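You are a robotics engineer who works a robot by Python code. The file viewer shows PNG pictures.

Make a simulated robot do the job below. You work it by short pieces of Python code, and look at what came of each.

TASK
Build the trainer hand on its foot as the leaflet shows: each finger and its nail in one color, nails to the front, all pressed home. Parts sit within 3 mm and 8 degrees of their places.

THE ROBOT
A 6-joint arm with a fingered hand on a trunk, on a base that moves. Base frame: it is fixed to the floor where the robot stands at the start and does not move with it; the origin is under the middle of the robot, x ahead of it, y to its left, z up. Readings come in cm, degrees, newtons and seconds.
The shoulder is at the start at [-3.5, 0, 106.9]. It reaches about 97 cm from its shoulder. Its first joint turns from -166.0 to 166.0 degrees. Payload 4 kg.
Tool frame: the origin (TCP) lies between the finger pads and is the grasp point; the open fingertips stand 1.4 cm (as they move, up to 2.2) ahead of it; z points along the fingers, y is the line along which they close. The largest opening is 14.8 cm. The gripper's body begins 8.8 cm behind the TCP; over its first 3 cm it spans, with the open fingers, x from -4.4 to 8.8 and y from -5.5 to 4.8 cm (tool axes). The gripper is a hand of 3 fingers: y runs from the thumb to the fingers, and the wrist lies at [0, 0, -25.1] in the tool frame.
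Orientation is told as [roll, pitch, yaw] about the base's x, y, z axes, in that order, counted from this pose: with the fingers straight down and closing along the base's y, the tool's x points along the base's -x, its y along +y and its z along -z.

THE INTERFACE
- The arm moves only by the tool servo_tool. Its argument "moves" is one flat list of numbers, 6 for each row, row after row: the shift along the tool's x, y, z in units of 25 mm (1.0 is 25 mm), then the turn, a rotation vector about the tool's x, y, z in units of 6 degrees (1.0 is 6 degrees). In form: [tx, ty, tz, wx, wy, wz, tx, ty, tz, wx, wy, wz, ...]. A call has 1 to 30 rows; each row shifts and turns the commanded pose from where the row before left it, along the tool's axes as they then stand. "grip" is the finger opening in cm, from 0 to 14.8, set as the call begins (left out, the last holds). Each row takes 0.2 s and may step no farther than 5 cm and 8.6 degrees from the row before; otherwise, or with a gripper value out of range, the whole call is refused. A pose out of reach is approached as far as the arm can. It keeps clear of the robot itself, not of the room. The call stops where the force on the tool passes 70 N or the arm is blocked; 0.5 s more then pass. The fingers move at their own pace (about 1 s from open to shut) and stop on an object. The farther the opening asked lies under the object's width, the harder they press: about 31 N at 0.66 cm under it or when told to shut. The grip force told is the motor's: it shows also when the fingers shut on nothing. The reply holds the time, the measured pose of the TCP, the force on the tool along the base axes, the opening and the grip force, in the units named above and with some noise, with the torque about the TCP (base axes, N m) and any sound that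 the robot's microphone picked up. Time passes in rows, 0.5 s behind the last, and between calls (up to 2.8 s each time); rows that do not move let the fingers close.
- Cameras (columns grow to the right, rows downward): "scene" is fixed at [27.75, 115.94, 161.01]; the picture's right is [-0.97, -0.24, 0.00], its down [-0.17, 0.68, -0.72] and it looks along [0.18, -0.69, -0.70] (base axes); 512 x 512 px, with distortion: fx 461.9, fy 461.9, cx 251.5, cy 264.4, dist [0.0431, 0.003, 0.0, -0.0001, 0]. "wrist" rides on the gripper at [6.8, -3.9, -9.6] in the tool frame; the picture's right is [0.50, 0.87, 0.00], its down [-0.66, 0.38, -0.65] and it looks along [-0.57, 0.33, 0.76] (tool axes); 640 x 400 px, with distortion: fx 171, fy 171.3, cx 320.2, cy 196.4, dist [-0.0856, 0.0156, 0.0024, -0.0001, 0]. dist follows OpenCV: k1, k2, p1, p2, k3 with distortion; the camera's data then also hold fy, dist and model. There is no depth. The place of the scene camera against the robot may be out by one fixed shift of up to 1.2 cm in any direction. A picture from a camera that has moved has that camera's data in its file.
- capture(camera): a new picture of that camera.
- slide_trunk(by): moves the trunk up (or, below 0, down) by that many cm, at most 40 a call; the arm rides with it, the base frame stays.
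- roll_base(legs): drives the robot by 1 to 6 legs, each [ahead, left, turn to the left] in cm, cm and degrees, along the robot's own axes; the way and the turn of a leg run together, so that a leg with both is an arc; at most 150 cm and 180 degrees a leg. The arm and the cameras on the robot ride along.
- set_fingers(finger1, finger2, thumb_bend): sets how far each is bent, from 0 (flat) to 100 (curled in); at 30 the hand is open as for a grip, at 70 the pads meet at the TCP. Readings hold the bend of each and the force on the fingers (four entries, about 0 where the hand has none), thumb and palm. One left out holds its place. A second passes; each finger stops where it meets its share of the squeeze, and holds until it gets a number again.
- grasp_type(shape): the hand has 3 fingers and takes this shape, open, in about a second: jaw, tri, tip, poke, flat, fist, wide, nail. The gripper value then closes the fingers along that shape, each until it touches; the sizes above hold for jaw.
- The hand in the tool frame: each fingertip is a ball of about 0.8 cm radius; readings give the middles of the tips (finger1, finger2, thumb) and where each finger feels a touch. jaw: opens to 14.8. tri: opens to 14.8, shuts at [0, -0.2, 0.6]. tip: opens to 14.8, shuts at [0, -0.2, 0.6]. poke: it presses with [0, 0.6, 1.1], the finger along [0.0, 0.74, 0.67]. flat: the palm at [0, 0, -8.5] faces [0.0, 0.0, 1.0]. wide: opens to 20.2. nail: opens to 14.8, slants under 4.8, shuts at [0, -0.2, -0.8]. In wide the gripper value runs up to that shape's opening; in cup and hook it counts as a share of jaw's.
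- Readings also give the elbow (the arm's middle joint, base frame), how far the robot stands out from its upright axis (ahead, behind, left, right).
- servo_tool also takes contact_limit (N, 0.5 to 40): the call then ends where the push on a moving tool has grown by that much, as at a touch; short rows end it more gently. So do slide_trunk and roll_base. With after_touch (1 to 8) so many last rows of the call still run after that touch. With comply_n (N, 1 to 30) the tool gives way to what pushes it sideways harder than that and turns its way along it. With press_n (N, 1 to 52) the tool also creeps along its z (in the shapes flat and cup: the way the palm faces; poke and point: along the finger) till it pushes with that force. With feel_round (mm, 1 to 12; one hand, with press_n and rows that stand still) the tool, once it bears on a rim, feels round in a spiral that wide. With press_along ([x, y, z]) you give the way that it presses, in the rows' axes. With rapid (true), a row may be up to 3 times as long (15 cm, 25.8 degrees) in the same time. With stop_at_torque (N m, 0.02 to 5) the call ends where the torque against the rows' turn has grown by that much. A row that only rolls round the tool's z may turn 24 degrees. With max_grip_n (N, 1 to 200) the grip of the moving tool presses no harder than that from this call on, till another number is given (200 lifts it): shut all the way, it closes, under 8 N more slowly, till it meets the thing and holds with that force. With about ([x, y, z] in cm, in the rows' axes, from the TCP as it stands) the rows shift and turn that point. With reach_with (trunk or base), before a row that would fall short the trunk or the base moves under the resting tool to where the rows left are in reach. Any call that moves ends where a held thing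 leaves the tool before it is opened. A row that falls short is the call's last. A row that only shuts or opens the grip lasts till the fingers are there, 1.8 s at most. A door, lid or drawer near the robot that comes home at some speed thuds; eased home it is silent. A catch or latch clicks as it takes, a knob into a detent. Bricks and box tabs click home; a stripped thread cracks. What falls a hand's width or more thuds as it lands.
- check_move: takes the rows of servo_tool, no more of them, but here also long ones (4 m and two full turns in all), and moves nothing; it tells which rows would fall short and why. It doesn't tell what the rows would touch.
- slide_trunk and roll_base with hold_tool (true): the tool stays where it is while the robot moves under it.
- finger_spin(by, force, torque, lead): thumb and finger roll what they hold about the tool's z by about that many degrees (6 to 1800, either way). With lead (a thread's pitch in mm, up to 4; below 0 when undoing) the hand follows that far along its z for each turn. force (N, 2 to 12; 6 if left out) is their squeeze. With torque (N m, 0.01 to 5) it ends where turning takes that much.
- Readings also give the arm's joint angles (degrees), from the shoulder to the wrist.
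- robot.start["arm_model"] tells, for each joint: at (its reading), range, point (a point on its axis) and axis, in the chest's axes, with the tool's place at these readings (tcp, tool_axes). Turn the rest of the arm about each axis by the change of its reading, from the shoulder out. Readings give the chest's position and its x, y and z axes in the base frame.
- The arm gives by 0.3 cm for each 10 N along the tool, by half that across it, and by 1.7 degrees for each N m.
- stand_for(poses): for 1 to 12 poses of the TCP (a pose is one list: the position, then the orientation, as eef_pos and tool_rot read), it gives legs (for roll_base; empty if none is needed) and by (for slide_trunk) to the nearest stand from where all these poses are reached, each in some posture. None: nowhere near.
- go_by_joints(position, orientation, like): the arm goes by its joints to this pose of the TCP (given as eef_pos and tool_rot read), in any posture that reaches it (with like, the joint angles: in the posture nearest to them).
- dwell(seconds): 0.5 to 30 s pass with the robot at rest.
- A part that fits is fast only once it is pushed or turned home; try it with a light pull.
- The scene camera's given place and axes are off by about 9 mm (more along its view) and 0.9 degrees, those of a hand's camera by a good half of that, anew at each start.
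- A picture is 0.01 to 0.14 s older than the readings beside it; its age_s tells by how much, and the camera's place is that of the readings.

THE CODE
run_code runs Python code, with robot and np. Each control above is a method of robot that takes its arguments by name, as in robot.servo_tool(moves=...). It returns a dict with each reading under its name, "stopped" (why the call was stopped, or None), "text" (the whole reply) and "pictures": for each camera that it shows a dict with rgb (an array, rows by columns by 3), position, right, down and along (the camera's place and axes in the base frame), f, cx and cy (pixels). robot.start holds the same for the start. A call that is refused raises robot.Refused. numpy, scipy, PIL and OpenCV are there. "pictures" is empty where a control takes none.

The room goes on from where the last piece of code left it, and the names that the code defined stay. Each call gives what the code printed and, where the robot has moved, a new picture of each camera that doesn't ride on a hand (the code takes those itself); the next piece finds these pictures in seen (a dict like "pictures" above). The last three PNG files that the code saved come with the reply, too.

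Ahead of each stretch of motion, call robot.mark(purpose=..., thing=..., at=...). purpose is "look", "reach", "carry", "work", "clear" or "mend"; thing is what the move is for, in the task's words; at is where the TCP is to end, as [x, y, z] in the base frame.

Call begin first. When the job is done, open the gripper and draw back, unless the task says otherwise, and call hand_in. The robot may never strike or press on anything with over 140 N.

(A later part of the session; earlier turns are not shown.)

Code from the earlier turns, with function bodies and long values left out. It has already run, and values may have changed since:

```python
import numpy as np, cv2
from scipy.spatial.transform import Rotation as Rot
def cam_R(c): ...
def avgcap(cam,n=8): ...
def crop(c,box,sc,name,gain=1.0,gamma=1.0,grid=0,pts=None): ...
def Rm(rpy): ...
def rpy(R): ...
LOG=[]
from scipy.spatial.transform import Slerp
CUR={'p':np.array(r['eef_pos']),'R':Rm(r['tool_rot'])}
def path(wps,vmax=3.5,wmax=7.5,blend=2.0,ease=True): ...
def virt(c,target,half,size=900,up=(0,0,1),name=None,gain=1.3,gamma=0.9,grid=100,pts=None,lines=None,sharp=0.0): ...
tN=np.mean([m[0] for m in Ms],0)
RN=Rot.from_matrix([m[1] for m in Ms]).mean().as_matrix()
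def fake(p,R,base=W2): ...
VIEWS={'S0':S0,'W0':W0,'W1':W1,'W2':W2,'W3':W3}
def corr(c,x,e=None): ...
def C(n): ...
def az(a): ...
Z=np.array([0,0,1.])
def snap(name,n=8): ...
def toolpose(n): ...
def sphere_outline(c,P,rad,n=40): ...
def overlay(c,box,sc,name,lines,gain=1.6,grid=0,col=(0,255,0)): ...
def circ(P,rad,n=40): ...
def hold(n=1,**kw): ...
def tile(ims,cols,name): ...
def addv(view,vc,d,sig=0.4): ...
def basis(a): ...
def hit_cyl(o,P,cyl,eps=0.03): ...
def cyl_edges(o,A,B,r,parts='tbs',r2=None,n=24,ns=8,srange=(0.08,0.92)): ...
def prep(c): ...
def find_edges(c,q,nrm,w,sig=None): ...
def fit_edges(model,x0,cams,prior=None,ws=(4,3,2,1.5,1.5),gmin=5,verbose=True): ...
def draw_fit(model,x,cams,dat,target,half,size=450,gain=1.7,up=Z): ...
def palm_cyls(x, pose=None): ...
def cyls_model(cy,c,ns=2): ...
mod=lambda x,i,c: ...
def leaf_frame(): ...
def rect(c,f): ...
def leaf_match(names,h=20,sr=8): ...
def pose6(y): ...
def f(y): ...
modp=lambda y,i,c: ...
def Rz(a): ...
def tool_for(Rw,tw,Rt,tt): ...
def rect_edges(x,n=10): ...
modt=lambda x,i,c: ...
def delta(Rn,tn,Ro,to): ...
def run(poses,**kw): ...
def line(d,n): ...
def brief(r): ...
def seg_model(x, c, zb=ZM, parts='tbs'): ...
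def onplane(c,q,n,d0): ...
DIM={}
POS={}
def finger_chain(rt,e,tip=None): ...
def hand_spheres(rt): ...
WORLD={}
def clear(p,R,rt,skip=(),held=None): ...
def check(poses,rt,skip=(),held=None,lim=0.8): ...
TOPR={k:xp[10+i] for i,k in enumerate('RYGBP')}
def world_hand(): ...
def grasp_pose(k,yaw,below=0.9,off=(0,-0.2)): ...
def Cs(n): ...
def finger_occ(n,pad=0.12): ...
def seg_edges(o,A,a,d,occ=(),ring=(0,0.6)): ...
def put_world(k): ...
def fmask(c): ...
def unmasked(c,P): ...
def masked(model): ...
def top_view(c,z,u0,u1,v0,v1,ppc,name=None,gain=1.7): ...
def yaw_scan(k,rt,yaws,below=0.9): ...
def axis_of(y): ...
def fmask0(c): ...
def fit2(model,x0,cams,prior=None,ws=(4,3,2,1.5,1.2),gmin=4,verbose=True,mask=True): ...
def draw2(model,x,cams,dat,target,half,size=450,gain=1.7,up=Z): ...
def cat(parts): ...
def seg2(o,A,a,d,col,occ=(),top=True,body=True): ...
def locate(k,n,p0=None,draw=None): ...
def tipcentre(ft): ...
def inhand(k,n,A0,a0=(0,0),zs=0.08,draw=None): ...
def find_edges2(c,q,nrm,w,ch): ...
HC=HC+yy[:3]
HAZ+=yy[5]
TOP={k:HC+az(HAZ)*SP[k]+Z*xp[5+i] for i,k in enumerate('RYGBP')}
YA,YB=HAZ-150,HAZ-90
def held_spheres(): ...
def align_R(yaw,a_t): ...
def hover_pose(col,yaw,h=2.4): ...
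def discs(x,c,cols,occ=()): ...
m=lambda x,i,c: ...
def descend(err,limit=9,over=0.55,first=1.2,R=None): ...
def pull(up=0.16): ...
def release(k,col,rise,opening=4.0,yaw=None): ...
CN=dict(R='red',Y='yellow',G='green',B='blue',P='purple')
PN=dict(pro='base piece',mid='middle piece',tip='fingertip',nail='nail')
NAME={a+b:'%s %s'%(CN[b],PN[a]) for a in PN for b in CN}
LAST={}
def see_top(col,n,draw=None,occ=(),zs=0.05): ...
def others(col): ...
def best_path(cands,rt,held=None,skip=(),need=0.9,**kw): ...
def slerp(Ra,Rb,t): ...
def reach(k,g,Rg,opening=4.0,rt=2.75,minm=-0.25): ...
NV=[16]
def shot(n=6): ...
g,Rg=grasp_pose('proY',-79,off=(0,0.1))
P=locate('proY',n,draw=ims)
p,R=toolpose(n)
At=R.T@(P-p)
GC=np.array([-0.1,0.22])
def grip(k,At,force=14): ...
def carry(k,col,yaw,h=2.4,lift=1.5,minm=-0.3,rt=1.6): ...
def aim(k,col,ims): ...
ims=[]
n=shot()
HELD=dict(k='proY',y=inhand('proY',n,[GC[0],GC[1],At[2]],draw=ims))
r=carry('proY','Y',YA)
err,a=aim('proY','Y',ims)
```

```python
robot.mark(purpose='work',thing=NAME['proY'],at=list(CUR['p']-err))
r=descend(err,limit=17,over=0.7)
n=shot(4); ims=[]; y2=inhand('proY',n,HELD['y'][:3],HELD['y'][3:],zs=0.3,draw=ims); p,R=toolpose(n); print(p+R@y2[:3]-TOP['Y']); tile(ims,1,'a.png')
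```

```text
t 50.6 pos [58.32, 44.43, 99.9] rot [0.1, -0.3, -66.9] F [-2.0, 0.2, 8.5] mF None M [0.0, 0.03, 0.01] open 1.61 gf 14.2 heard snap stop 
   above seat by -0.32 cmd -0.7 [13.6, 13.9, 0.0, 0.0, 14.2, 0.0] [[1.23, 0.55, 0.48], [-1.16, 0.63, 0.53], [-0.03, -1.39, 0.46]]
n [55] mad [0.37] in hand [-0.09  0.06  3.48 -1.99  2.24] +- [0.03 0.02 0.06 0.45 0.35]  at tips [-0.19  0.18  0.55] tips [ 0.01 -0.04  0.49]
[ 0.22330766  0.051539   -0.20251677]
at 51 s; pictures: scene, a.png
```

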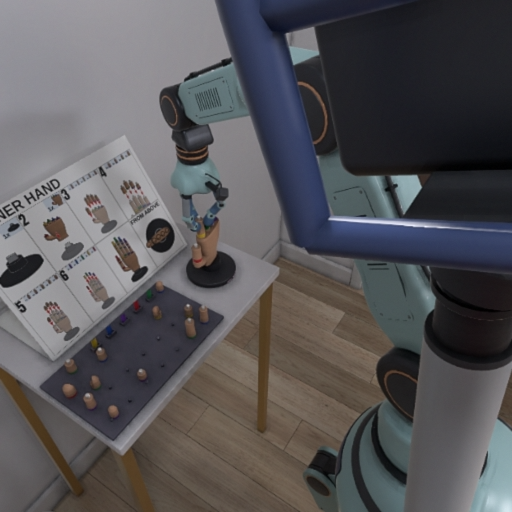

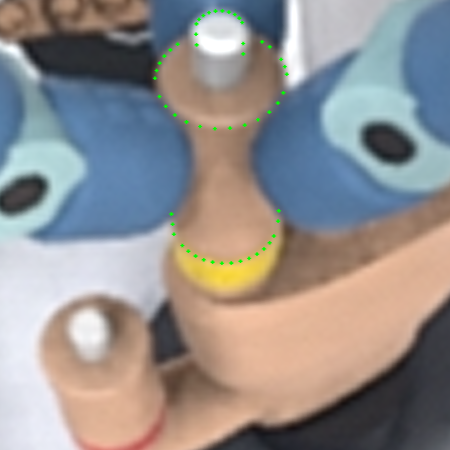

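```python
def pick_yaw(k,y_to,rt=2.75,below=0.9):
    y0=rpy(CUR['R'])[2]; best=None
    for y in np.arange(-130,35,3.):
        g,Rg=grasp_pose(k,y,below,off=GC); d=clear(g,Rg,rt,skip=(k,)); d.pop('mat'); m=min(d.values())
        sc=min(m,0.9)-0.003*(abs(y-y0)+abs(y_to-y))-0.0005*abs(y-y_to)
        if best is None or sc>best[0]: best=(sc,y,m)
    print('pick yaw',best[1],'clear',round(best[2],2)); return best[1]
def finish(k,col,ims,rise=3.3,up=0.22):
    robot.mark(purpose='work',thing=NAME[k],at=[*CUR['p'][:2],LOG[-1]['eef_pos'][2]+up])
    r=pull(up)
    if r['mean force'][2]>-1.0: raise RuntimeError('pull did not hold')
    r=release(k,col,rise); n=shot(); x=see_top(col,n,ims); SEEN.setdefault(k,[]).append((n,x))
SEEN={}
def fetch(k,y_to,ims,below=0.9):
    g,Rg=grasp_pose(k,pick_yaw(k,y_to,below=below),below,off=GC); r=reach(k,g,Rg)
    n=shot(); P=locate(k,n,draw=ims); p,R=toolpose(n); At=R.T@(P-p); print(np.round(P-POS[k],2),'in tool',np.round(At,2)); crop(C(n),(0,0,640,400),1.6,'b.png',gain=1.4); return At
def grip(k,At,force=18):
    d=np.r_[At[:2]-GC,0]; q=CUR['p']+(CUR['R']@d if np.linalg.norm(d)>0.15 else 0); R=CUR['R'].copy()
    r=run([(q,R)]*4,grip=0.0,max_grip_n=force); brief(r)
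    if r['grasp_force']<0.6*force: r=run([(q,R)]); brief(r)
    print('  ',r['fingertips'],r['finger forces']); WORLD.pop(k,None); return r
ims=[]; finish('proY','Y',ims); At=fetch('proG',YB,ims); tile(ims,2,'a.png')
```

```text
t 51.5 pos [58.28, 44.27, 100.08] rot [0.0, -0.2, -67.1] F [-0.9, 0.1, -1.7] mF [-0.64, -0.13, -2.29] M [0.01, 0.02, 0.02] open 1.51 gf 13.6 heard None stop 
   rose 0.18
t 53.3 pos [58.29, 44.22, 103.36] rot [0.1, -0.3, -67.1] F [0.4, 0.9, 0.7] mF None M [0.0, 0.01, 0.01] open 4.19 gf 0.0 heard None stop 
n [54] mad [0.35] top Y [ 0.04  0.14 -0.02] [0.02 0.02 0.04]
pick yaw -52.0 clear 0.9
path rows 9 margin 0.12 {'proG': 0.83, 'proB': 0.9}
t 55.5 pos [55.48, 61.15, 87.2] rot [-0.1, 0.0, -52.2] F [-0.4, -0.4, -0.5] mF None M [-0.01, -0.03, -0.02] open 4.19 gf 0.0 heard None stop 
n [75] mad [0.2] [-0.08 -0.01  0.03] in tool [-0.23  0.34  3.84]
at 56 s; pictures: scene, b.png, a.png
```

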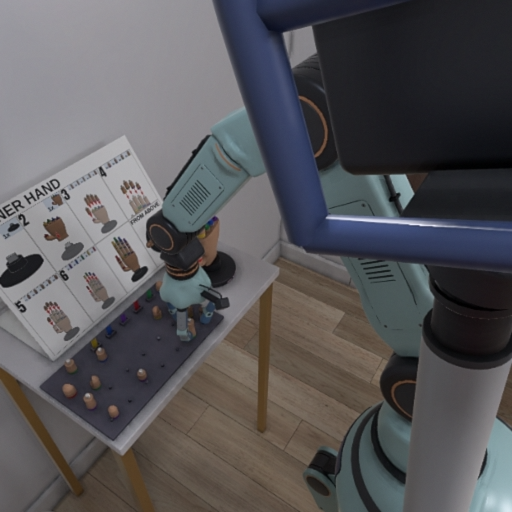

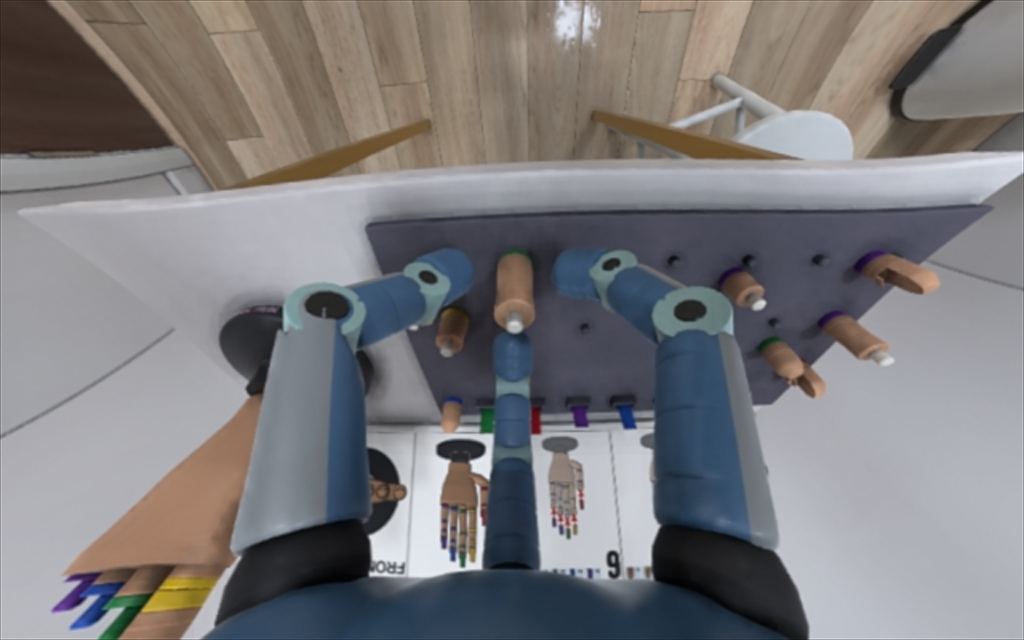

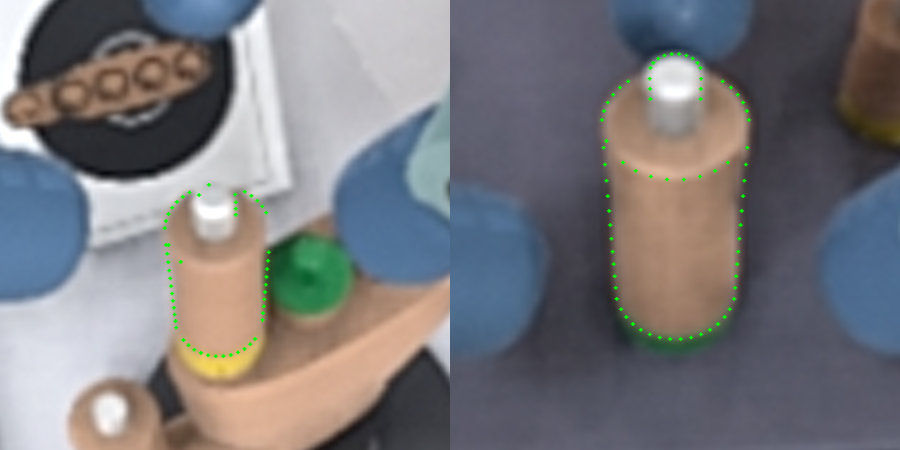

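```python
def take(k,col,yaw,At,ims):
    global HELD
    r=grip(k,At); n=shot(); HELD=dict(k=k,y=inhand(k,n,[GC[0],GC[1],At[2]],draw=ims))
    r=carry(k,col,yaw); return aim(k,col,ims)
ims=[]; err,a=take('proG','G',YB,At,ims); tile(ims,3,'a.png')
check([(CUR['p']-err,CUR['R'])],1.5)
```

```text
t 56.8 pos [55.56, 61.17, 87.22] rot [-0.1, 0.0, -52.2] F [-0.1, -0.8, 0.7] mF [0.38, -0.07, 0.13] M [0.03, -0.02, -0.01] open 1.31 gf 2.6 heard None stop 
t 57.4 pos [55.56, 61.16, 87.2] rot [-0.1, 0.0, -52.2] F [-0.1, -0.6, 0.0] mF [-0.04, 0.19, 0.18] M [0.0, -0.02, -0.01] open 1.43 gf 13.0 heard None stop 
   [[1.29, 0.83, 0.57], [-1.14, 0.62, 0.45], [0.03, -1.4, 0.58]] [12.0, 12.0, 0.0, 0.0, 11.8, 0.0]
n [62] mad [0.21] in hand [-0.08  0.23  3.76  1.76 -0.92] +- [0.02 0.02 0.04 0.27 0.22]  at tips [0.02 0.18 0.55] tips [0.14 0.01 0.53]
path rows 11 margin 0.12 {'fingY': 0.36}
t 60.0 pos [57.86, 41.93, 103.16] rot [0.0, 0.1, -6.8] F [0.3, 0.5, -0.1] mF None M [-0.01, 0.01, 0.0] open 1.38 gf 12.8 heard None stop 
   [[1.28, 0.68, 0.61], [-1.2, 0.63, 0.5], [-0.07, -1.39, 0.63]] [11.8, 11.3, 0.0, 0.0, 11.8, 0.1]
n [53] mad [0.23] in hand [ 0.01  0.26  3.78  1.06 -0.78] +- [0.02 0.02 0.05 0.33 0.26]  at tips [0.07 0.22 0.55] tips [0.05 0.   0.58]
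n [22] mad [0.17] disc [ 0.03  0.01 -0.   -0.  ] [0.02 0.01 0.03 0.01]
err [-0.14 -0.11  2.2 ] tilt [-1.  -0.6]
clearance {'fingY': 0.26}
at 60 s; pictures: scene, a.png
```

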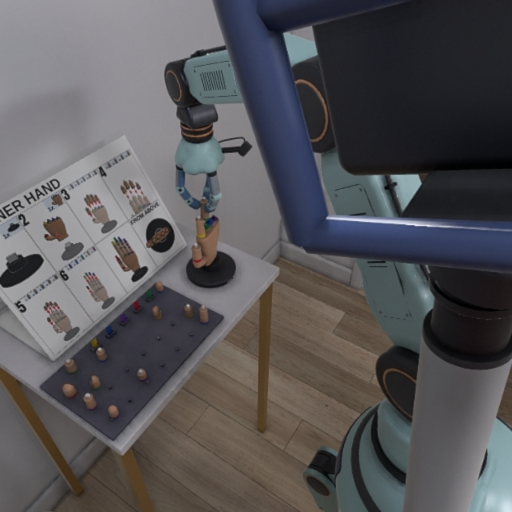

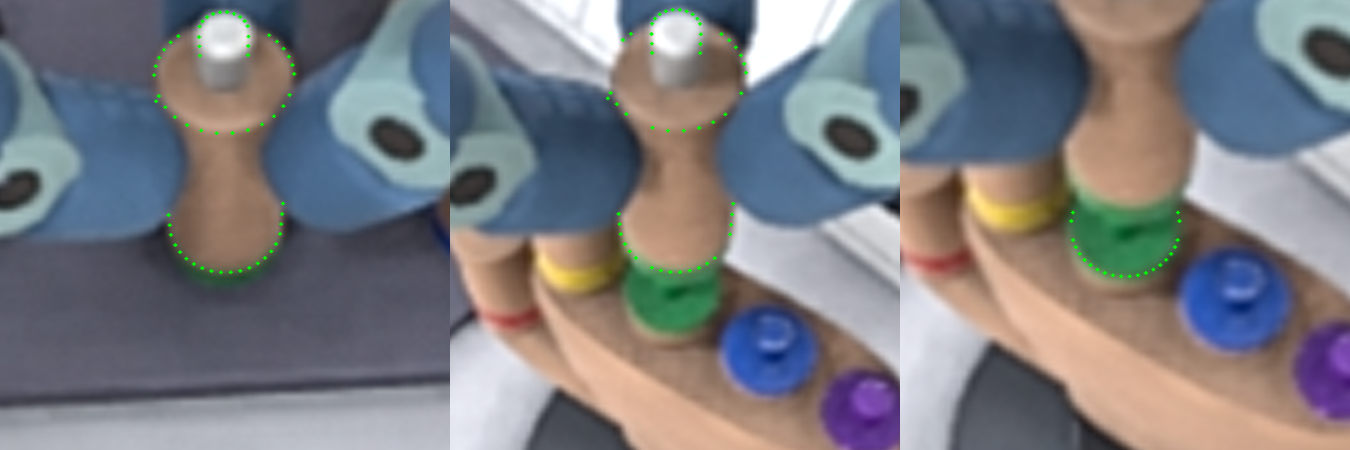

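```python
for nm,v in VIEWS.items():
    if nm[0]=='W' and 'cmd' in v:
        p,R=toolpose(nm); print(nm,np.round(p-v['cmd'][0],2),np.round(np.array(v['rd']['eef_pos'])-v['cmd'][0],2),np.round(Rot.from_matrix(R@v['cmd'][1].T).as_rotvec(degrees=True),2),np.round(Rot.from_matrix(Rm(v['rd']['tool_rot'])@v['cmd'][1].T).as_rotvec(degrees=True),2))
def press(k,col,err,ims,over=0.75):
    robot.mark(purpose='work',thing=NAME[k],at=list(CUR['p']-err))
    r=descend(err,limit=18,over=over)
    n=shot(4); y2=inhand(k,n,HELD['y'][:3],HELD['y'][3:],zs=0.3,draw=ims); p,R=toolpose(n); print('bottom-seat',np.round(p+R@y2[:3]-TOP[col],2))
    return r.get('heard')
ims=[]; h=press('proG','G',err,ims)
if h=='snap':
    finish('proG','G',ims); At=fetch('proB',YB,ims)
tile(ims,3,'a.png')
```

```text
W4 [-0.03 -0.05  0.07] [0.03 0.07 0.05] [-0.24  0.11 -0.24] [-0.19  0.05 -0.19]
W5 [-0.2  -0.18  0.01] [ 0.06 -0.07 -0.02] [-0.32  0.08  0.09] [-0.19  0.05  0.04]
W6 [-0.08  0.1   0.14] [0.08 0.07 0.04] [ 0.26  0.09 -0.04] [ 0.14 -0.04  0.1 ]
W7 [-0.14  0.1   0.06] [ 0.14 -0.07  0.05] [ 0.02  0.09 -0.  ] [-0.14  0.03 -0.06]
W8 [-0.3   0.08  0.13] [0. 0. 0.] [0.06 0.08 0.02] [0. 0. 0.]
W9 [ 0.02  0.12 -0.02] [0.2  0.09 0.  ] [ 0.05 -0.13 -0.01] [ 0.07 -0.31 -0.11]
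W10 [-0.26  0.11 -0.07] [-0.08  0.2  -0.01] [0.22 0.2  0.09] [0.11 0.26 0.1 ]
W11 [0.06 0.2  0.02] [0.11 0.11 0.01] [ 0.1  -0.25 -0.05] [ 0.1 -0.1 -0.1]
W12 [-0.05  0.25  0.09] [0.   0.17 0.13] [ 0.13 -0.19 -0.03] [ 0.1 -0.1 -0.1]
W13 [-0.16  0.07  0.12] [ 0.1  -0.08  0.06] [0.18 0.08 0.07] [0.05 0.13 0.09]
W14 [-0.24 -0.07 -0.07] [0.14 0.15 0.  ] [-0.04  0.15  0.15] [-0.08  0.18 -0.01]
W15 [-0.09  0.17  0.52] [0.09 0.05 0.67] [-0.23 -0.23  0.11] [-0.33 -0.25  0.09]
W16 [-0.28  0.12 -0.11] [ 0.08  0.09 -0.03] [0.15 0.12 0.05] [ 0.04 -0.09 -0.01]
W17 [-0.21  0.17 -0.07] [-0.02  0.   -0.15] [-0.11 -0.01  0.11] [-0.12  0.08  0.1 ]
W18 [-0.13  0.15 -0.12] [ 0.08  0.1  -0.04] [-0.1   0.08  0.23] [-0.2  -0.04  0.1 ]
W19 [-0.23  0.09 -0.01] [-0.11  0.13 -0.06] [ 0.01 -0.07  0.  ] [-0.05 -0.13 -0.01]
W20 [0.03 0.11 0.35] [0.04 0.25 0.32] [-0.09 -0.17  0.05] [-0.24 -0.21  0.09]
W21 [-0.09  0.18 -0.15] [ 0.01  0.04 -0.06] [-0.05  0.03 -0.01] [-0.24 -0.21 -0.11]
W22 [-0.23  0.03 -0.22] [ 0.04  0.09 -0.17] [-0.04  0.34 -0.17] [-0.06  0.08 -0.2 ]
W23 [-0.16  0.05 -0.2 ] [-0.05  0.13 -0.17] [-0.1   0.2  -0.28] [-0.06  0.08 -0.2 ]
W24 [-0.02 -0.13 -0.19] [ 0.04  0.15 -0.01] [-0.1   0.14  0.19] [0.01 0.1  0.19]
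t 62.1 pos [57.97, 41.96, 100.71] rot [-0.3, -0.3, -6.8] F [0.4, 0.1, 13.0] mF None M [-0.05, 0.01, -0.01] open 1.43 gf 17.7 heard snap stop 
   above seat by -0.25 cmd -0.75 [18.6, 17.9, 0.1, 0.0, 18.1, 0.0] [[1.27, 0.8, 0.58], [-1.2, 0.52, 0.53], [-0.01, -1.35, 0.5]]
n [58] mad [0.29] in hand [0.03 0.23 3.68 0.24 0.01] +- [0.03 0.02 0.06 0.36 0.27]  at tips [0.05 0.23 0.55] tips [0.11 0.04 0.54]
bottom-seat [ 0.02 -0.01  0.07]
t 63.0 pos [57.93, 42.14, 100.82] rot [-0.2, 0.1, -6.8] F [0.1, -0.3, -0.9] mF [0.23, 0.11, -1.13] M [-0.02, 0.01, 0.0] open 1.41 gf 12.4 heard None stop 
   rose 0.11
t 65.0 pos [57.98, 41.86, 104.2] rot [-0.2, 0.0, -6.8] F [0.2, 0.1, 0.4] mF None M [0.0, 0.04, 0.0] open 3.98 gf 0.0 heard None stop 
n [69] mad [0.31] top G [-0.08 -0.08 -0.04] [0.02 0.01 0.04]
pick yaw -4.0 clear 0.98
path rows 9 margin 0.12 {'proB': 0.88}
t 67.2 pos [54.04, 56.72, 86.8] rot [-0.1, 0.2, -4.1] F [-0.3, 0.0, 0.0] mF None M [0.03, -0.01, 0.03] open 3.99 gf 0.1 heard None stop 
n [71] mad [0.25] [ 0.01 -0.09  0.15] in tool [-0.11  0.19  3.34]
at 67 s; pictures: scene, b.png, a.png
```

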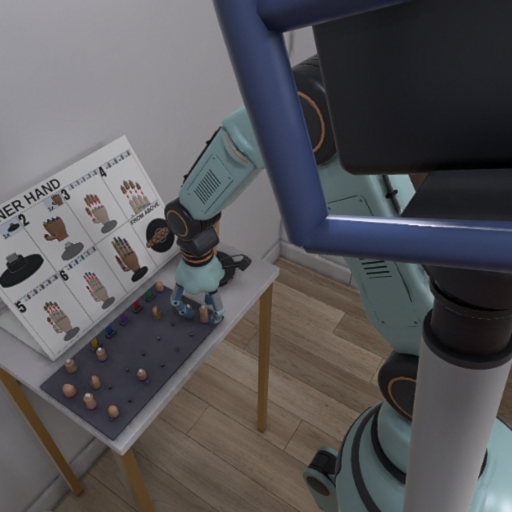

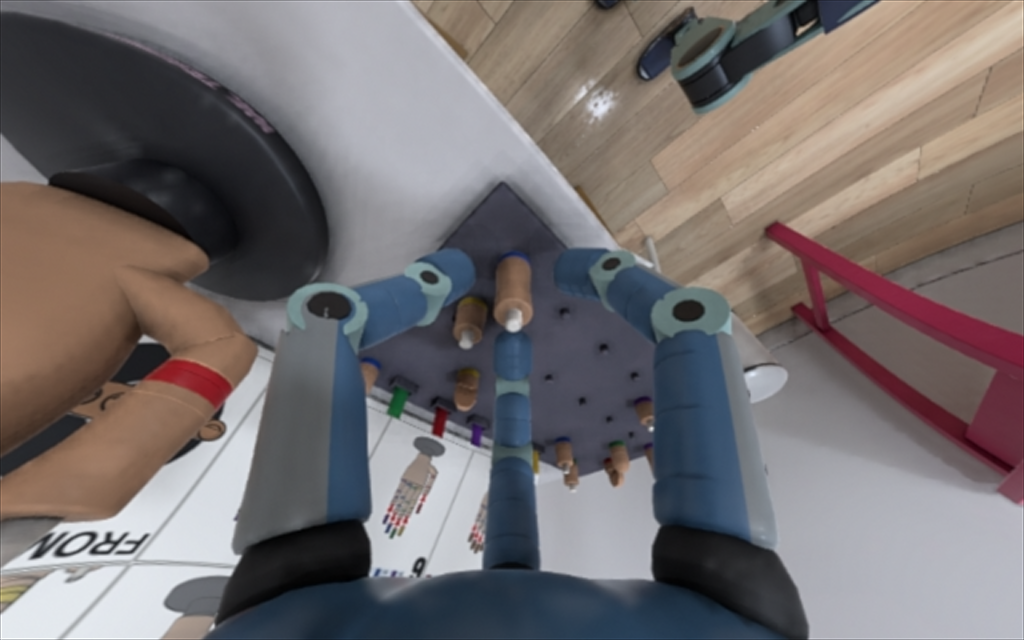

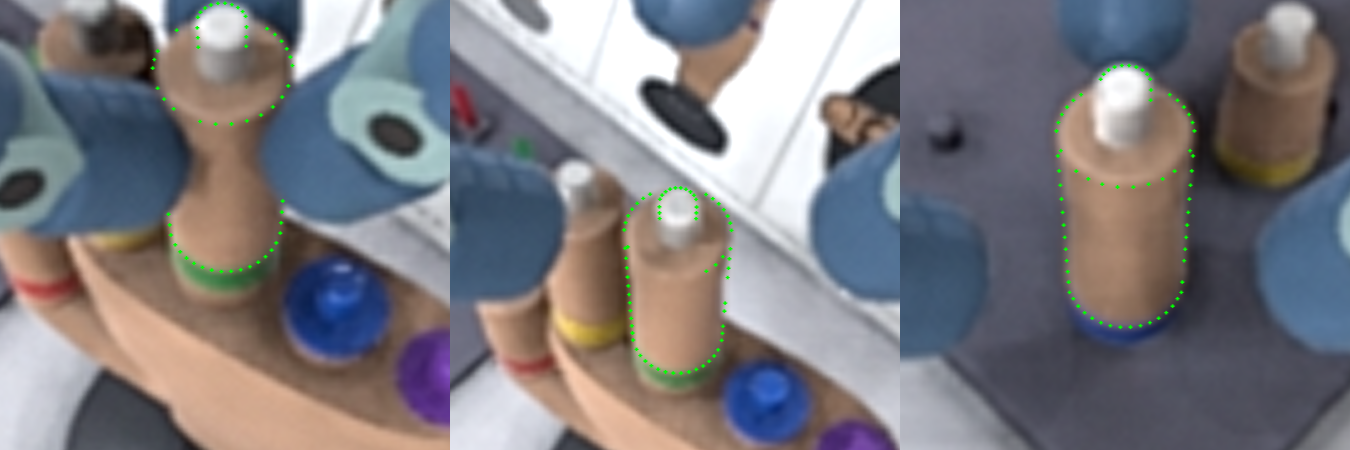

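```python
nlast='W%d'%NV[0]
virt(C(nlast),HC*[1,1,0]+Z*83.7+az(HAZ+90)*5.9,4,(1000,500),name='c.png',gain=2.2,grid=0,pts=[HC*[1,1,0]+Z*83.2+az(HAZ+90)*6.0])
D=[]
for nm,v in VIEWS.items():
    if nm[0]=='W' and 'cmd' in v:
        R=Rm(v['rd']['tool_rot']); D.append(np.r_[R.T@(v['position']-np.array(v['rd']['eef_pos'])),Rot.from_matrix(RN.T@R.T@cam_R(v)).as_rotvec(degrees=True)])
D=np.array(D); print(np.round(D.mean(0),3),np.round(D.std(0),3))
dt=D.mean(0)[:3]-tN; tN=D.mean(0)[:3].copy(); RN=RN@Rot.from_rotvec(D.mean(0)[3:],degrees=True).as_matrix()
GC=GC+dt[:2]; At=At+dt; print(GC,At)
def snap(name,n=8):
    v=avgcap('wrist',n); rd=LOG[-1]; v['rd']={k:x for k,x in rd.items() if k!='pictures'}; v['cmd']=(CUR['p'].copy(),CUR['R'].copy()); VIEWS[name]=v
    p,R=toolpose(name); P=[p,np.array(rd['eef_pos'])]; Rs=[R,Rm(rd['tool_rot'])]
    if np.linalg.norm(CUR['p']-(P[0]+P[1])/2)<0.25 and np.linalg.norm(rd['contact_force'])<2: P.append(CUR['p'])
    f=fake(np.mean(P,0),Rot.from_matrix(np.array(Rs)).mean().as_matrix()); v['raw']={k:v[k] for k in('position','right','down','along')}
    for k in('position','right','down','along'): v[k]=f[k]
    return C(name)
ims=[]; err,a=take('proB','B',YB,At,ims); tile(ims,3,'a.png')
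check([(CUR['p']-err,CUR['R'])],1.45)
```

```text
[ 6.757 -3.936 -9.657  0.089  0.017 -0.014] [0.09  0.097 0.077 0.093 0.073 0.076]
[-0.04133253  0.04265419] [-0.05080586  0.01062108  3.34897556]
t 69.4 pos [54.02, 56.71, 86.85] rot [-0.1, 0.1, -4.1] F [0.2, 0.2, -0.1] mF [-0.01, 0.1, 0.02] M [-0.01, 0.0, -0.03] open 1.43 gf 18.2 heard None stop 
   [[1.06, 0.49, 0.5], [-1.3, 0.69, 0.59], [0.02, -1.35, 0.48]] [17.0, 17.1, 0.0, 0.0, 15.7, 0.1]
n [55] mad [0.3] in hand [-0.04 -0.07  3.37 -1.57  0.67] +- [0.02 0.02 0.05 0.35 0.3 ]  at tips [-0.11 -0.04  0.55] tips [-0.17 -0.03  0.52]
path rows 11 margin 0.12 {'fingG': 0.19}
t 72.1 pos [57.77, 39.88, 102.16] rot [-0.1, -0.1, -6.9] F [0.4, 0.3, 0.3] mF None M [0.01, 0.0, -0.04] open 1.42 gf 18.2 heard None stop 
   [[1.08, 0.6, 0.6], [-1.34, 0.81, 0.61], [0.01, -1.37, 0.47]] [17.0, 18.0, 0.0, 0.0, 14.8, 0.1]
n [49] mad [0.26] in hand [-0.06 -0.09  3.4  -1.38  2.06] +- [0.03 0.02 0.05 0.37 0.35]  at tips [-0.12  0.01  0.55] tips [-0.19  0.01  0.56]
n [25] mad [0.13] disc [0.05 0.01 0.   0.  ] [0.02 0.01 0.03 0.01]
err [ 0.07 -0.05  2.29] tilt [1.6 2. ]
clearance {'fingG': 0.04}
at 72 s; pictures: scene, c.png, a.png
```

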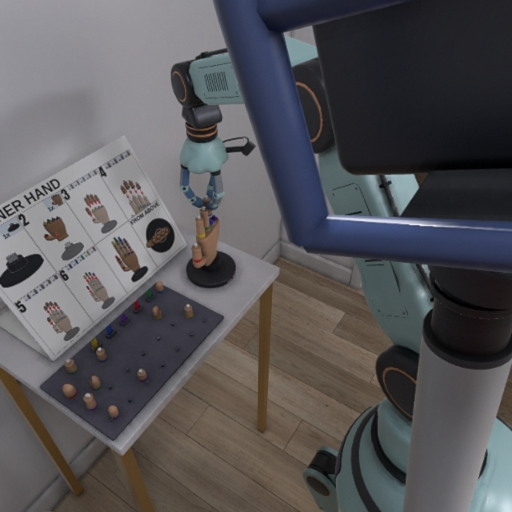

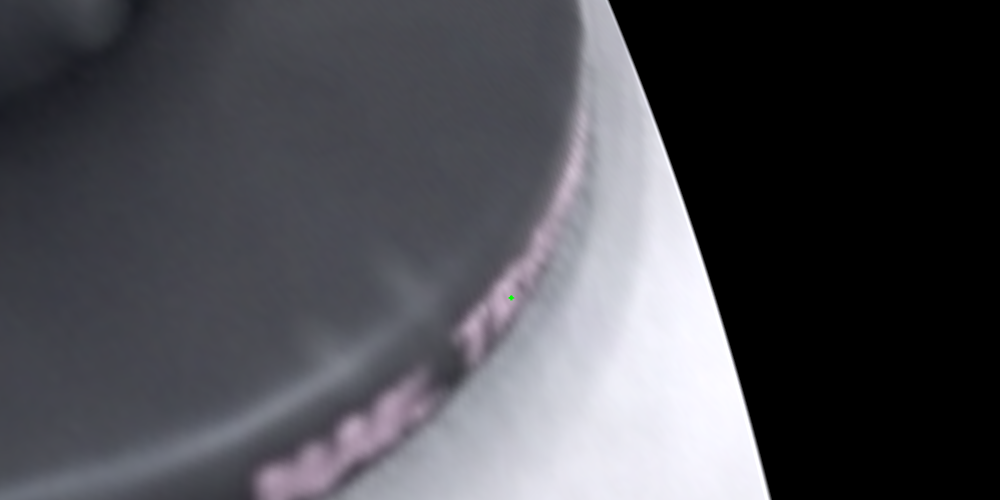

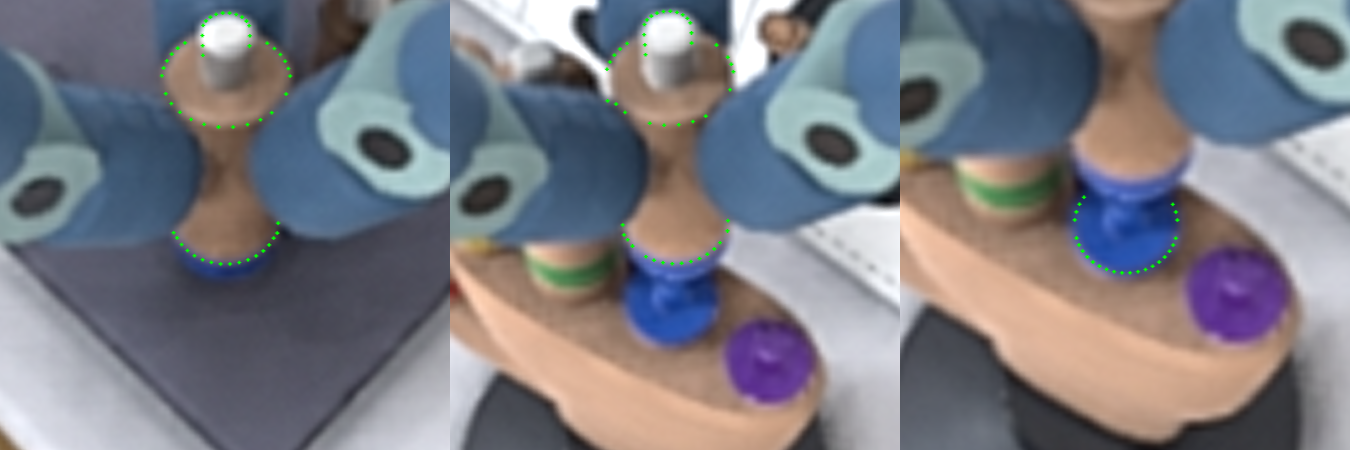

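```python
def press(k,col,err,a,ims,over=0.75,limit=18):
    R=None; err=np.array(err)
    if np.degrees(np.hypot(a[0],a[1]))>1.5:
        D=Rot.from_rotvec(0.8*np.cross(a,Z)).as_matrix(); R=D@CUR['R']; err=err+(R-CUR['R'])@HELD['y'][:3]
    check([(CUR['p']-err,CUR['R'] if R is None else R)],tipcentre(LOG[-1]['fingertips'])[1])
    robot.mark(purpose='work',thing=NAME[k],at=list(CUR['p']-err))
    r=descend(err,limit=limit,over=over,R=R)
    n=shot(4); y2=inhand(k,n,HELD['y'][:3],HELD['y'][3:],zs=0.3,draw=ims); p,R=toolpose(n); print('bottom-seat',np.round(p+R@y2[:3]-TOP[col],2))
    return r.get('heard')
ims=[]; h=press('proB','B',err,a,ims)
if h=='snap':
    finish('proB','B',ims,rise=3.8,up=0.25); At=fetch('proP',YB,ims)
tile(ims,3,'a.png')
```

```text
clearance {'fingG': 0.07}
t 74.2 pos [57.57, 39.98, 100.62] rot [1.7, -1.3, -6.8] F [-2.0, 0.0, 1.0] mF None M [0.01, 0.04, 0.0] open 1.44 gf 17.7 heard None stop stopped in row 8: the force on the tool changed by as much a
   above seat by 0.75 cmd 0.62 [17.4, 17.1, 0.0, 0.1, 17.4, 0.0] [[1.0, 0.62, 0.45], [-1.32, 0.71, 0.65], [0.01, -1.26, 0.5]]
n [53] mad [0.25] in hand [ 0.06 -0.22  3.35 -3.65  3.82] +- [0.03 0.02 0.06 0.4  0.34]  at tips [-0.12 -0.03  0.56] tips [-0.18  0.04  0.53]
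bottom-seat [-0.12  0.03  0.76]
at 74 s; pictures: scene, a.png
```

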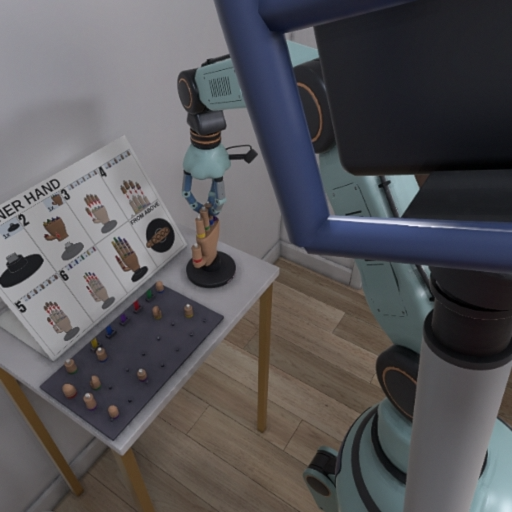

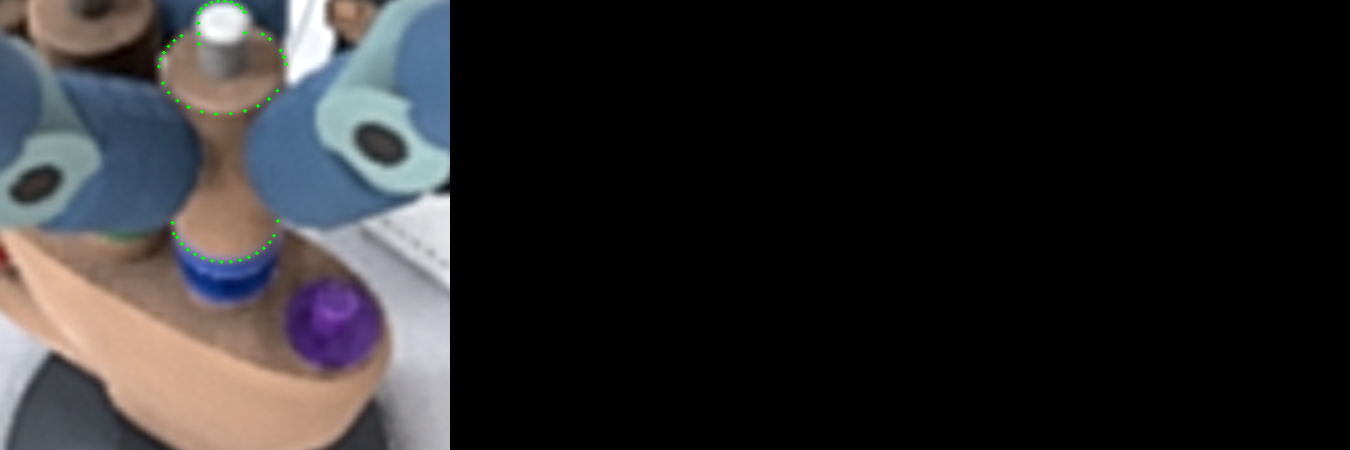

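```python
n='W%d'%NV[0]; VIEWS[n]['rgb']=avgcap('wrist',12)['rgb']; c=C(n); ims=[]
y=inhand('proB',n,[0.06,-0.22,3.35],[-3.6,3.8],zs=0.3,draw=ims); p,R=toolpose(n); a=R@axis_of(y[3:]); A=p+R@y[:3]; hc=(A,A+a*4.05,0.93)
for cols in('B','P','BP'):
    m=lambda x,i,c:discs(x,c,cols,[hc]); x,sd,dat=fit2(m,np.zeros(4),[c],prior=lambda x:x/np.array([0.3,0.3,0.1,0.01]),ws=(1.5,1.2)); print(cols,np.round(x,2),np.round(sd,2),'err',np.round(A-TOP['B']-x[:3],2),np.degrees(a[:2]))
ims+=draw2(m,x,[c],dat,TOP['B'],2.5,450)
ims.append(virt(c,TOP['B']+Z*0.5,2,450,gain=1.7,grid=0,sharp=1,lines=[circ(A,0.88),circ(TOP['B']+x[:3],0.87)])['img'])
ims.append(virt(c,TOP['B']+Z*0.5,2,450,gain=2,grid=0,sharp=1)['img'])
sc=avgcap('scene',12); ims.append(virt(C(sc),TOP['B']+Z*2,5,450,gain=1.6,grid=0,sharp=1)['img'])
tile(ims,3,'a.png')
r=robot.dwell(seconds=0.5) if False else None
```

```text
n [53] mad [0.3] in hand [ 0.05 -0.22  3.36 -3.59  3.95] +- [0.03 0.02 0.06 0.4  0.34]  at tips [-0.12 -0.02  0.56] tips [-0.18  0.04  0.53]
n [18] mad [0.1] B [0.05 0.06 0.   0.  ] [0.05 0.02 0.1  0.01] err [-0.17 -0.03  0.76] [2.59342426 1.92321741]
n [25] mad [0.21] P [-0.03  0.08  0.11 -0.  ] [0.04 0.01 0.09 0.01] err [-0.09 -0.05  0.65] [2.59342426 1.92321741]
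n [43] mad [0.23] BP [ 0.02  0.07  0.03 -0.  ] [0.03 0.01 0.07 0.01] err [-0.13 -0.04  0.73] [2.59342426 1.92321741]
at 74 s; pictures: a.png
```

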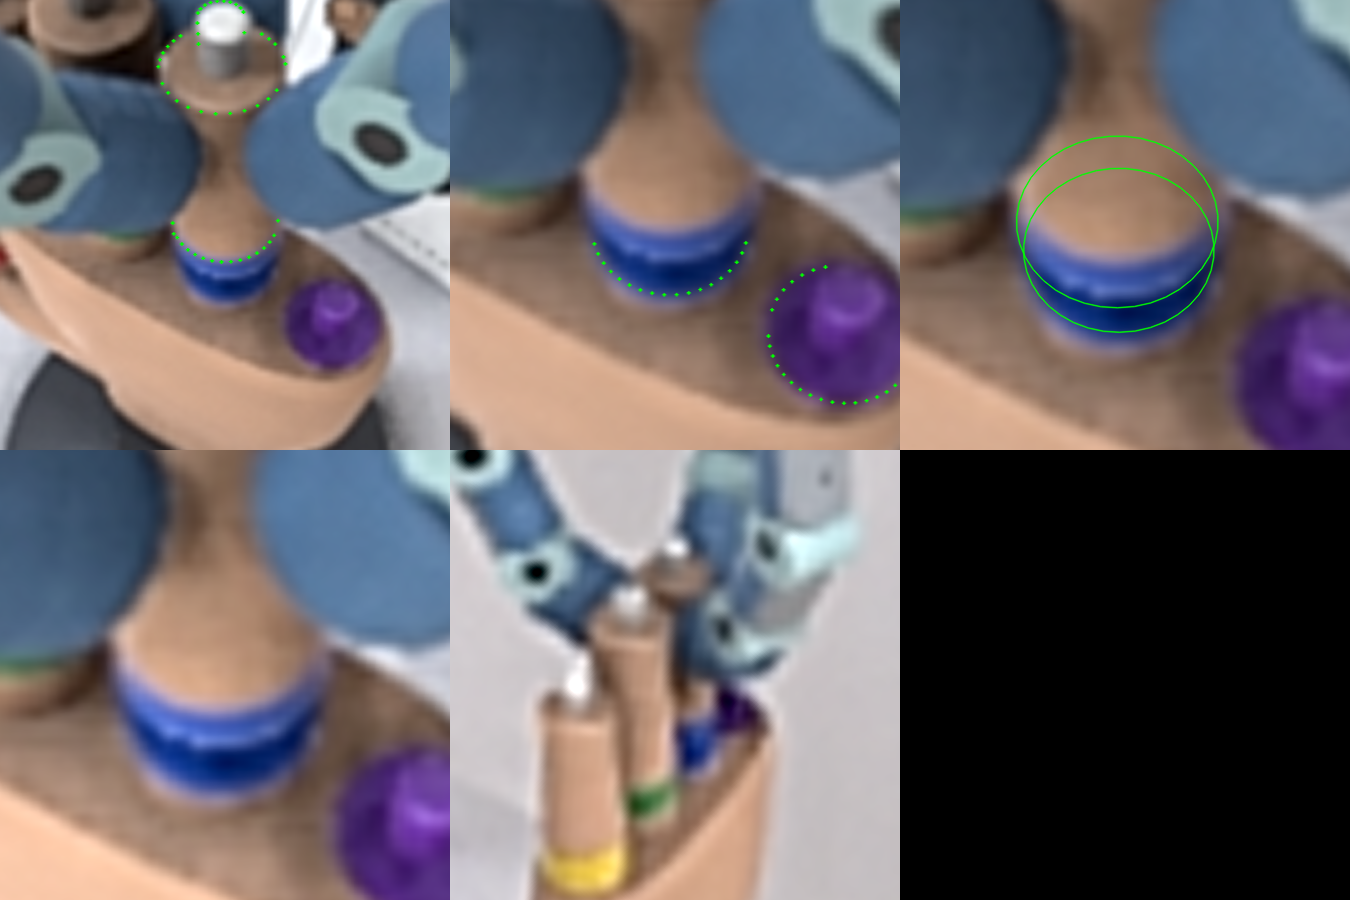

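```python
robot.mark(purpose='mend',thing=NAME['proB'],at=list(CUR['p']+Z*0.5))
r=run(line(Z*0.5,1)+line(Z*0.5,1)*3); brief(r); print(r['fingertips'],r['finger forces'],r.get('touch'))
n=shot(12); c=C(n); ims=[]
y=inhand('proB',n,[0.06,-0.22,3.35],[-3.6,3.8],zs=0.1,draw=ims); p,R=toolpose(n); a=R@axis_of(y[3:]); A=p+R@y[:3]; hc=(A,A+a*4.05,0.93)
for cols in('B','P','BP'):
    m=lambda x,i,c:discs(x,c,cols,[hc]); x,sd,dat=fit2(m,np.zeros(4),[c],prior=lambda x:x/np.array([0.3,0.3,0.1,0.01]),ws=(1.5,1.2)); print(cols,np.round(x,2),np.round(sd,2),'err',np.round(A-TOP['B']-x[:3],2),np.degrees(a[:2]))
ims+=draw2(m,x,[c],dat,TOP['B'],2.5,450)
ims.append(virt(c,TOP['B']+Z*0.5,2,450,gain=1.7,grid=0,sharp=1,lines=[circ(A,0.88),circ(TOP['B']+x[:3],0.87)])['img'])
tile(ims,3,'a.png')
```

```text
t 75.1 pos [57.48, 40.03, 101.15] rot [1.7, -1.3, -6.8] F [0.0, 1.2, 0.4] mF [-0.2, 0.27, -0.09] M [-0.03, 0.01, 0.03] open 1.44 gf 18.5 heard None stop 
[[1.0, 0.62, 0.45], [-1.33, 0.77, 0.61], [0.01, -1.26, 0.5]] [17.1, 17.3, 0.0, 0.1, 16.2, 0.1] [[0.59, 0.42, 0.52], [-0.91, 0.49, 0.67], [0.02, -0.85, 0.51]]
n [52] mad [0.2] in hand [ 0.03 -0.17  3.35 -2.99  3.06] +- [0.03 0.02 0.05 0.37 0.33]  at tips [-0.12 -0.02  0.56] tips [-0.21  0.05  0.52]
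n [20] mad [0.19] B [-0.04  0.02 -0.02 -0.  ] [0.04 0.02 0.09 0.01] err [-0.1   0.05  1.24] [1.92892138 1.14935943]
n [24] mad [0.19] P [-0.07  0.09  0.08 -0.  ] [0.04 0.01 0.09 0.01] err [-0.06 -0.02  1.14] [1.92892138 1.14935943]
n [42] mad [0.24] BP [-0.02  0.06 -0.08 -0.  ] [0.04 0.01 0.08 0.01] err [-0.12  0.01  1.31] [1.92892138 1.14935943]
at 75 s; pictures: scene, a.png
```

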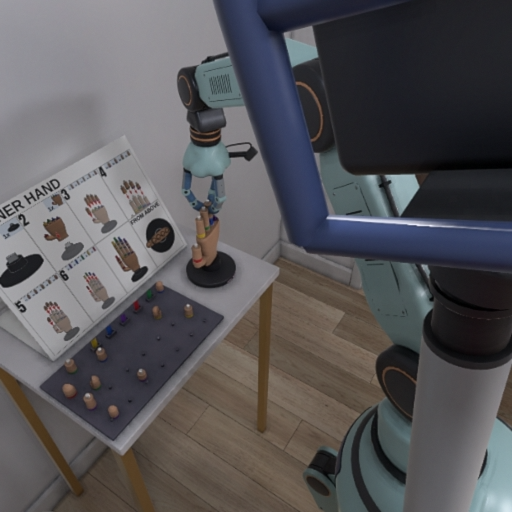

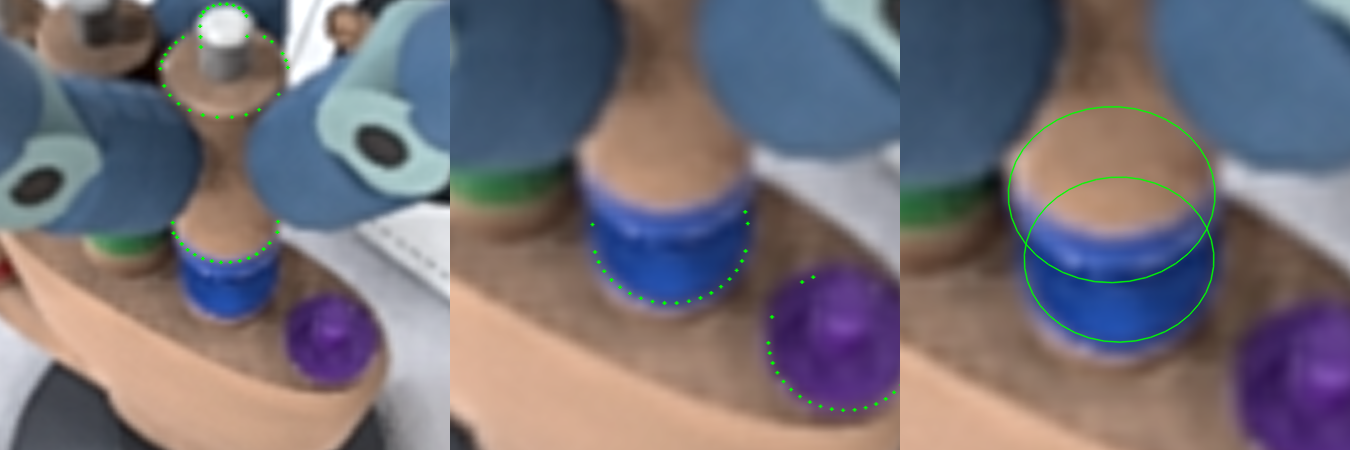

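```python
print(LOG[-2]['text'])
names=[n for n in VIEWS if n[0]=='W' and 'cmd' in VIEWS[n] and np.linalg.norm(VIEWS[n]['cmd'][0][:2]-HC[:2])<7.5 and int(n[1:])>=8]; print(names)
for n in names:
    c=C(n); i=int(n[1:]); cols='RYGBP' if i<=9 else ('R' if i==13 else 'Y' if i in(16,19) else 'G' if i in(21,) else 'GBP' if i==24 else 'BP' if i in(25,26) else 'P' if i>26 else '')
    if not cols: continue
    m=lambda x,i,c:discs(x,c,cols); x,sd,dat=fit2(m,np.zeros(4),[c],prior=lambda x:x/np.array([0.3,0.3,0.001,0.01]),ws=(2,1.5,1.2)); d=TOP['B']-c['position']; print(n,cols,np.round(x[:2],2),'view dir',np.round(d[:2]/-d[2],2),round(rpy(VIEWS[n]['cmd'][1])[2]))
```

```text
clock: 74.2
eef_pos: [57.57, 39.98, 100.62]
tool_rot: [1.7, -1.3, -6.8]
contact_force: [-2.0, 0.0, 1.0]
ft_torque: [0.01, 0.04, 0.0]
opening: 1.44
grasp_force: 17.7
shape: jaw
bend: [68.0, 66.0, 66.0]
finger forces: [17.4, 17.1, 0.0, 0.1, 17.4, 0.0]
fingertips: [[1.0, 0.62, 0.45], [-1.32, 0.71, 0.65], [0.01, -1.26, 0.5]]
touch: [[0.64, 0.41, 0.56], [-0.87, 0.58, 0.46], [-0.03, -0.8, 0.54]]
joint angles: [23.0, 23.9, 0.0, 80.8, 6.4, 66.3, -127.1]
elbow: [32.25, 61.64, 135.99]
joints allow a turn about the tool's z of: [300.0, -40.0]
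trunk travel left (down, up): [-22.1, 9.6]
robot x, y, heading: [17.49, 74.34, -18.8]
stands out: [54.6, 30.4, 33.5, 27.8]
chest position: [10.72, 76.8, 107.3]
chest axes: [[0.9335, -0.3156, -0.1703], [0.3203, 0.9473, -0.0001], [0.1613, -0.0545, 0.9854]]
stopped in row 8: the force on the tool changed by as much as was asked; the commanded pose now lies on the row's line, as far along as the tool got
['W8', 'W9', 'W13', 'W14', 'W15', 'W16', 'W19', 'W20', 'W21', 'W24', 'W25', 'W26', 'W29', 'W30', 'W31']
n [107] mad [0.27] W8 RYGBP [-0.03 -0.02] view dir [ 0.11 -1.08] -98
n [164] mad [0.28] W9 RYGBP [0.03 0.02] view dir [ 0.11 -0.55] -95
n [29] mad [0.22] W13 R [0.06 0.05] view dir [ 0.52 -1.1 ] -67
n [24] mad [0.18] W16 Y [-0.2  0.1] view dir [ 0.49 -1.05] -67
n [27] mad [0.24] W19 Y [ 0.08 -0.01] view dir [ 0.36 -0.58] -67
n [35] mad [0.16] W21 G [0.04 0.16] view dir [ 0.32 -0.56] -67
n [90] mad [0.34] W24 GBP [0.03 0.05] view dir [0.42 0.06] -7
n [63] mad [0.28] W25 BP [0.1  0.02] view dir [0.48 0.06] -7
n [67] mad [0.24] W26 BP [-0.05 -0.05] view dir [0.39 0.05] -7
n [29] mad [0.25] W29 P [0.06 0.07] view dir [0.45 0.19] -7
n [26] mad [0.25] W30 P [0.01 0.09] view dir [0.54 0.23] -7
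n [25] mad [0.23] W31 P [-0.04  0.09] view dir [0.53 0.22] -7
at 75 s; pictures: none, as the robot has not moved
```

```python
HELD['y']=y; err=np.array([-0.04,0.03,1.24])
D=Rot.from_rotvec(0.8*np.cross(a,Z)).as_matrix(); Rn=D@CUR['R']; e2=err+(Rn-CUR['R'])@y[:3]; pS=CUR['p']-e2; z0=LOG[-1]['eef_pos'][2]-1.24
robot.mark(purpose='mend',thing=NAME['proB'],at=list(pS))
ps=[(pS+Z*h,Rn) for h in(1.15,0.95,0.75,0.55,0.35,0.15,-0.05,-0.25)]
r=run(ps,contact_limit=5); brief(r); print('above seat',r['eef_pos'][2]-z0,r['stopped'],r['fingertips'],r['finger forces'],r.get('touch'))
n=shot(6); ims=[]; y2=inhand('proB',n,y[:3],y[3:],zs=0.1,draw=ims); p,R=toolpose(n); print('bottom-seat',np.round(p+R@y2[:3]-TOP['B'],2)); tile(ims,1,'a.png')
```

```text
t 76.9 pos [57.45, 39.82, 100.6] rot [2.8, -2.7, -6.9] F [-1.2, 0.9, -1.1] mF None M [0.02, 0.05, -0.01] open 1.4 gf 17.6 heard None stop stopped in row 6: the force on the tool changed by as much a
above seat 0.6899999999999835 stopped in row 6: the force on the tool changed by as much as was asked; the commanded pose now lies on the row's line, as far along as the tool got [[1.0, 0.62, 0.45], [-1.32, 0.73, 0.57], [0.03, -1.23, 0.48]] [16.8, 16.4, 0.0, 0.0, 15.8, 0.0] [[0.58, 0.39, 0.57], [-0.91, 0.47, 0.62], [-0.07, -0.87, 0.55]]
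n [49] mad [0.22] in hand [ 0.1  -0.18  3.35 -4.09  3.26] +- [0.03 0.02 0.05 0.39 0.32]  at tips [-0.1  -0.03  0.56] tips [-0.19  0.06  0.5 ]
bottom-seat [-0.18 -0.03  0.71]
at 77 s; pictures: scene, a.png
```

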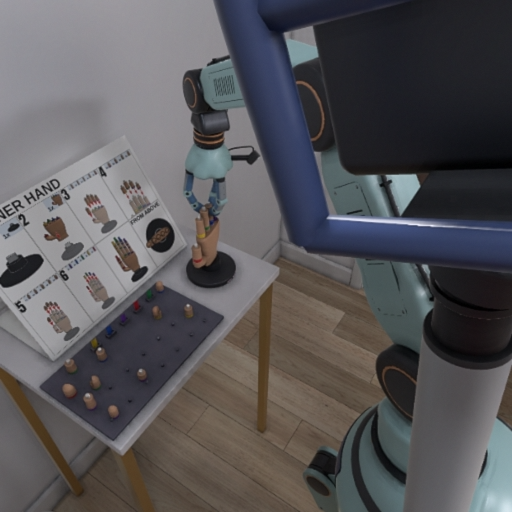

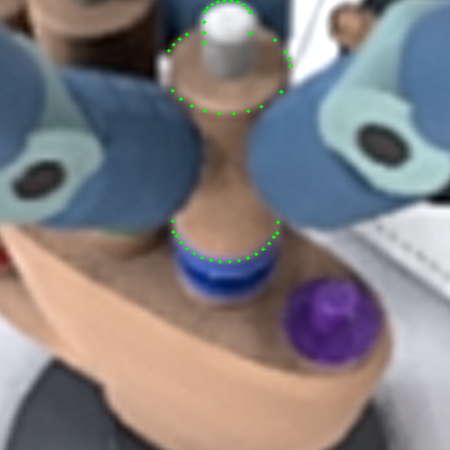

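```python
r=robot.dwell(seconds=1.5); LOG.append(r); print(r['text'])
n='W%d'%NV[0]; VIEWS[n]['rgb']=avgcap('wrist',16)['rgb']; c=C(n); p,R=toolpose(n); A=p+R@y2[:3]; a=R@axis_of(y2[3:]); print(np.degrees(a[:2]))
ims=[virt(c,TOP['B']+Z*0.5,1.8,600,gain=1.8,grid=0,sharp=1.2)['img'],virt(C(avgcap('scene',16)),TOP['B']+Z*2,4,600,gain=1.6,grid=0,sharp=1.2)['img']]
tile(ims,2,'a.png')
```

```text
clock: 78.4
eef_pos: [57.45, 39.82, 100.6]
tool_rot: [2.7, -2.7, -6.9]
contact_force: [-1.2, 0.2, -1.1]
mean force: [-1.2, -0.04, -1.0]
ft_torque: [0.0, 0.06, -0.02]
opening: 1.4
grasp_force: 17.7
shape: jaw
bend: [68.0, 66.0, 66.0]
finger forces: [16.7, 16.5, 0.0, 0.0, 15.7, 0.0]
fingertips: [[1.0, 0.62, 0.45], [-1.32, 0.73, 0.57], [0.03, -1.23, 0.48]]
touch: [[0.56, 0.45, 0.61], [-0.92, 0.55, 0.57], [-0.07, -0.84, 0.51]]
joint angles: [23.9, 23.6, 0.0, 81.7, 8.5, 65.4, -129.0]
elbow: [32.38, 61.1, 136.31]
trunk travel left (down, up): [-22.1, 9.6]
robot x, y, heading: [17.5, 74.34, -18.8]
stands out: [54.4, 30.4, 33.4, 28.2]
chest position: [10.74, 76.78, 107.31]
chest axes: [[0.9335, -0.3155, -0.1705], [0.3202, 0.9474, 0.0001], [0.1615, -0.0547, 0.9854]]
[1.51522495 0.2736033 ]
at 78 s; pictures: scene, a.png
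```

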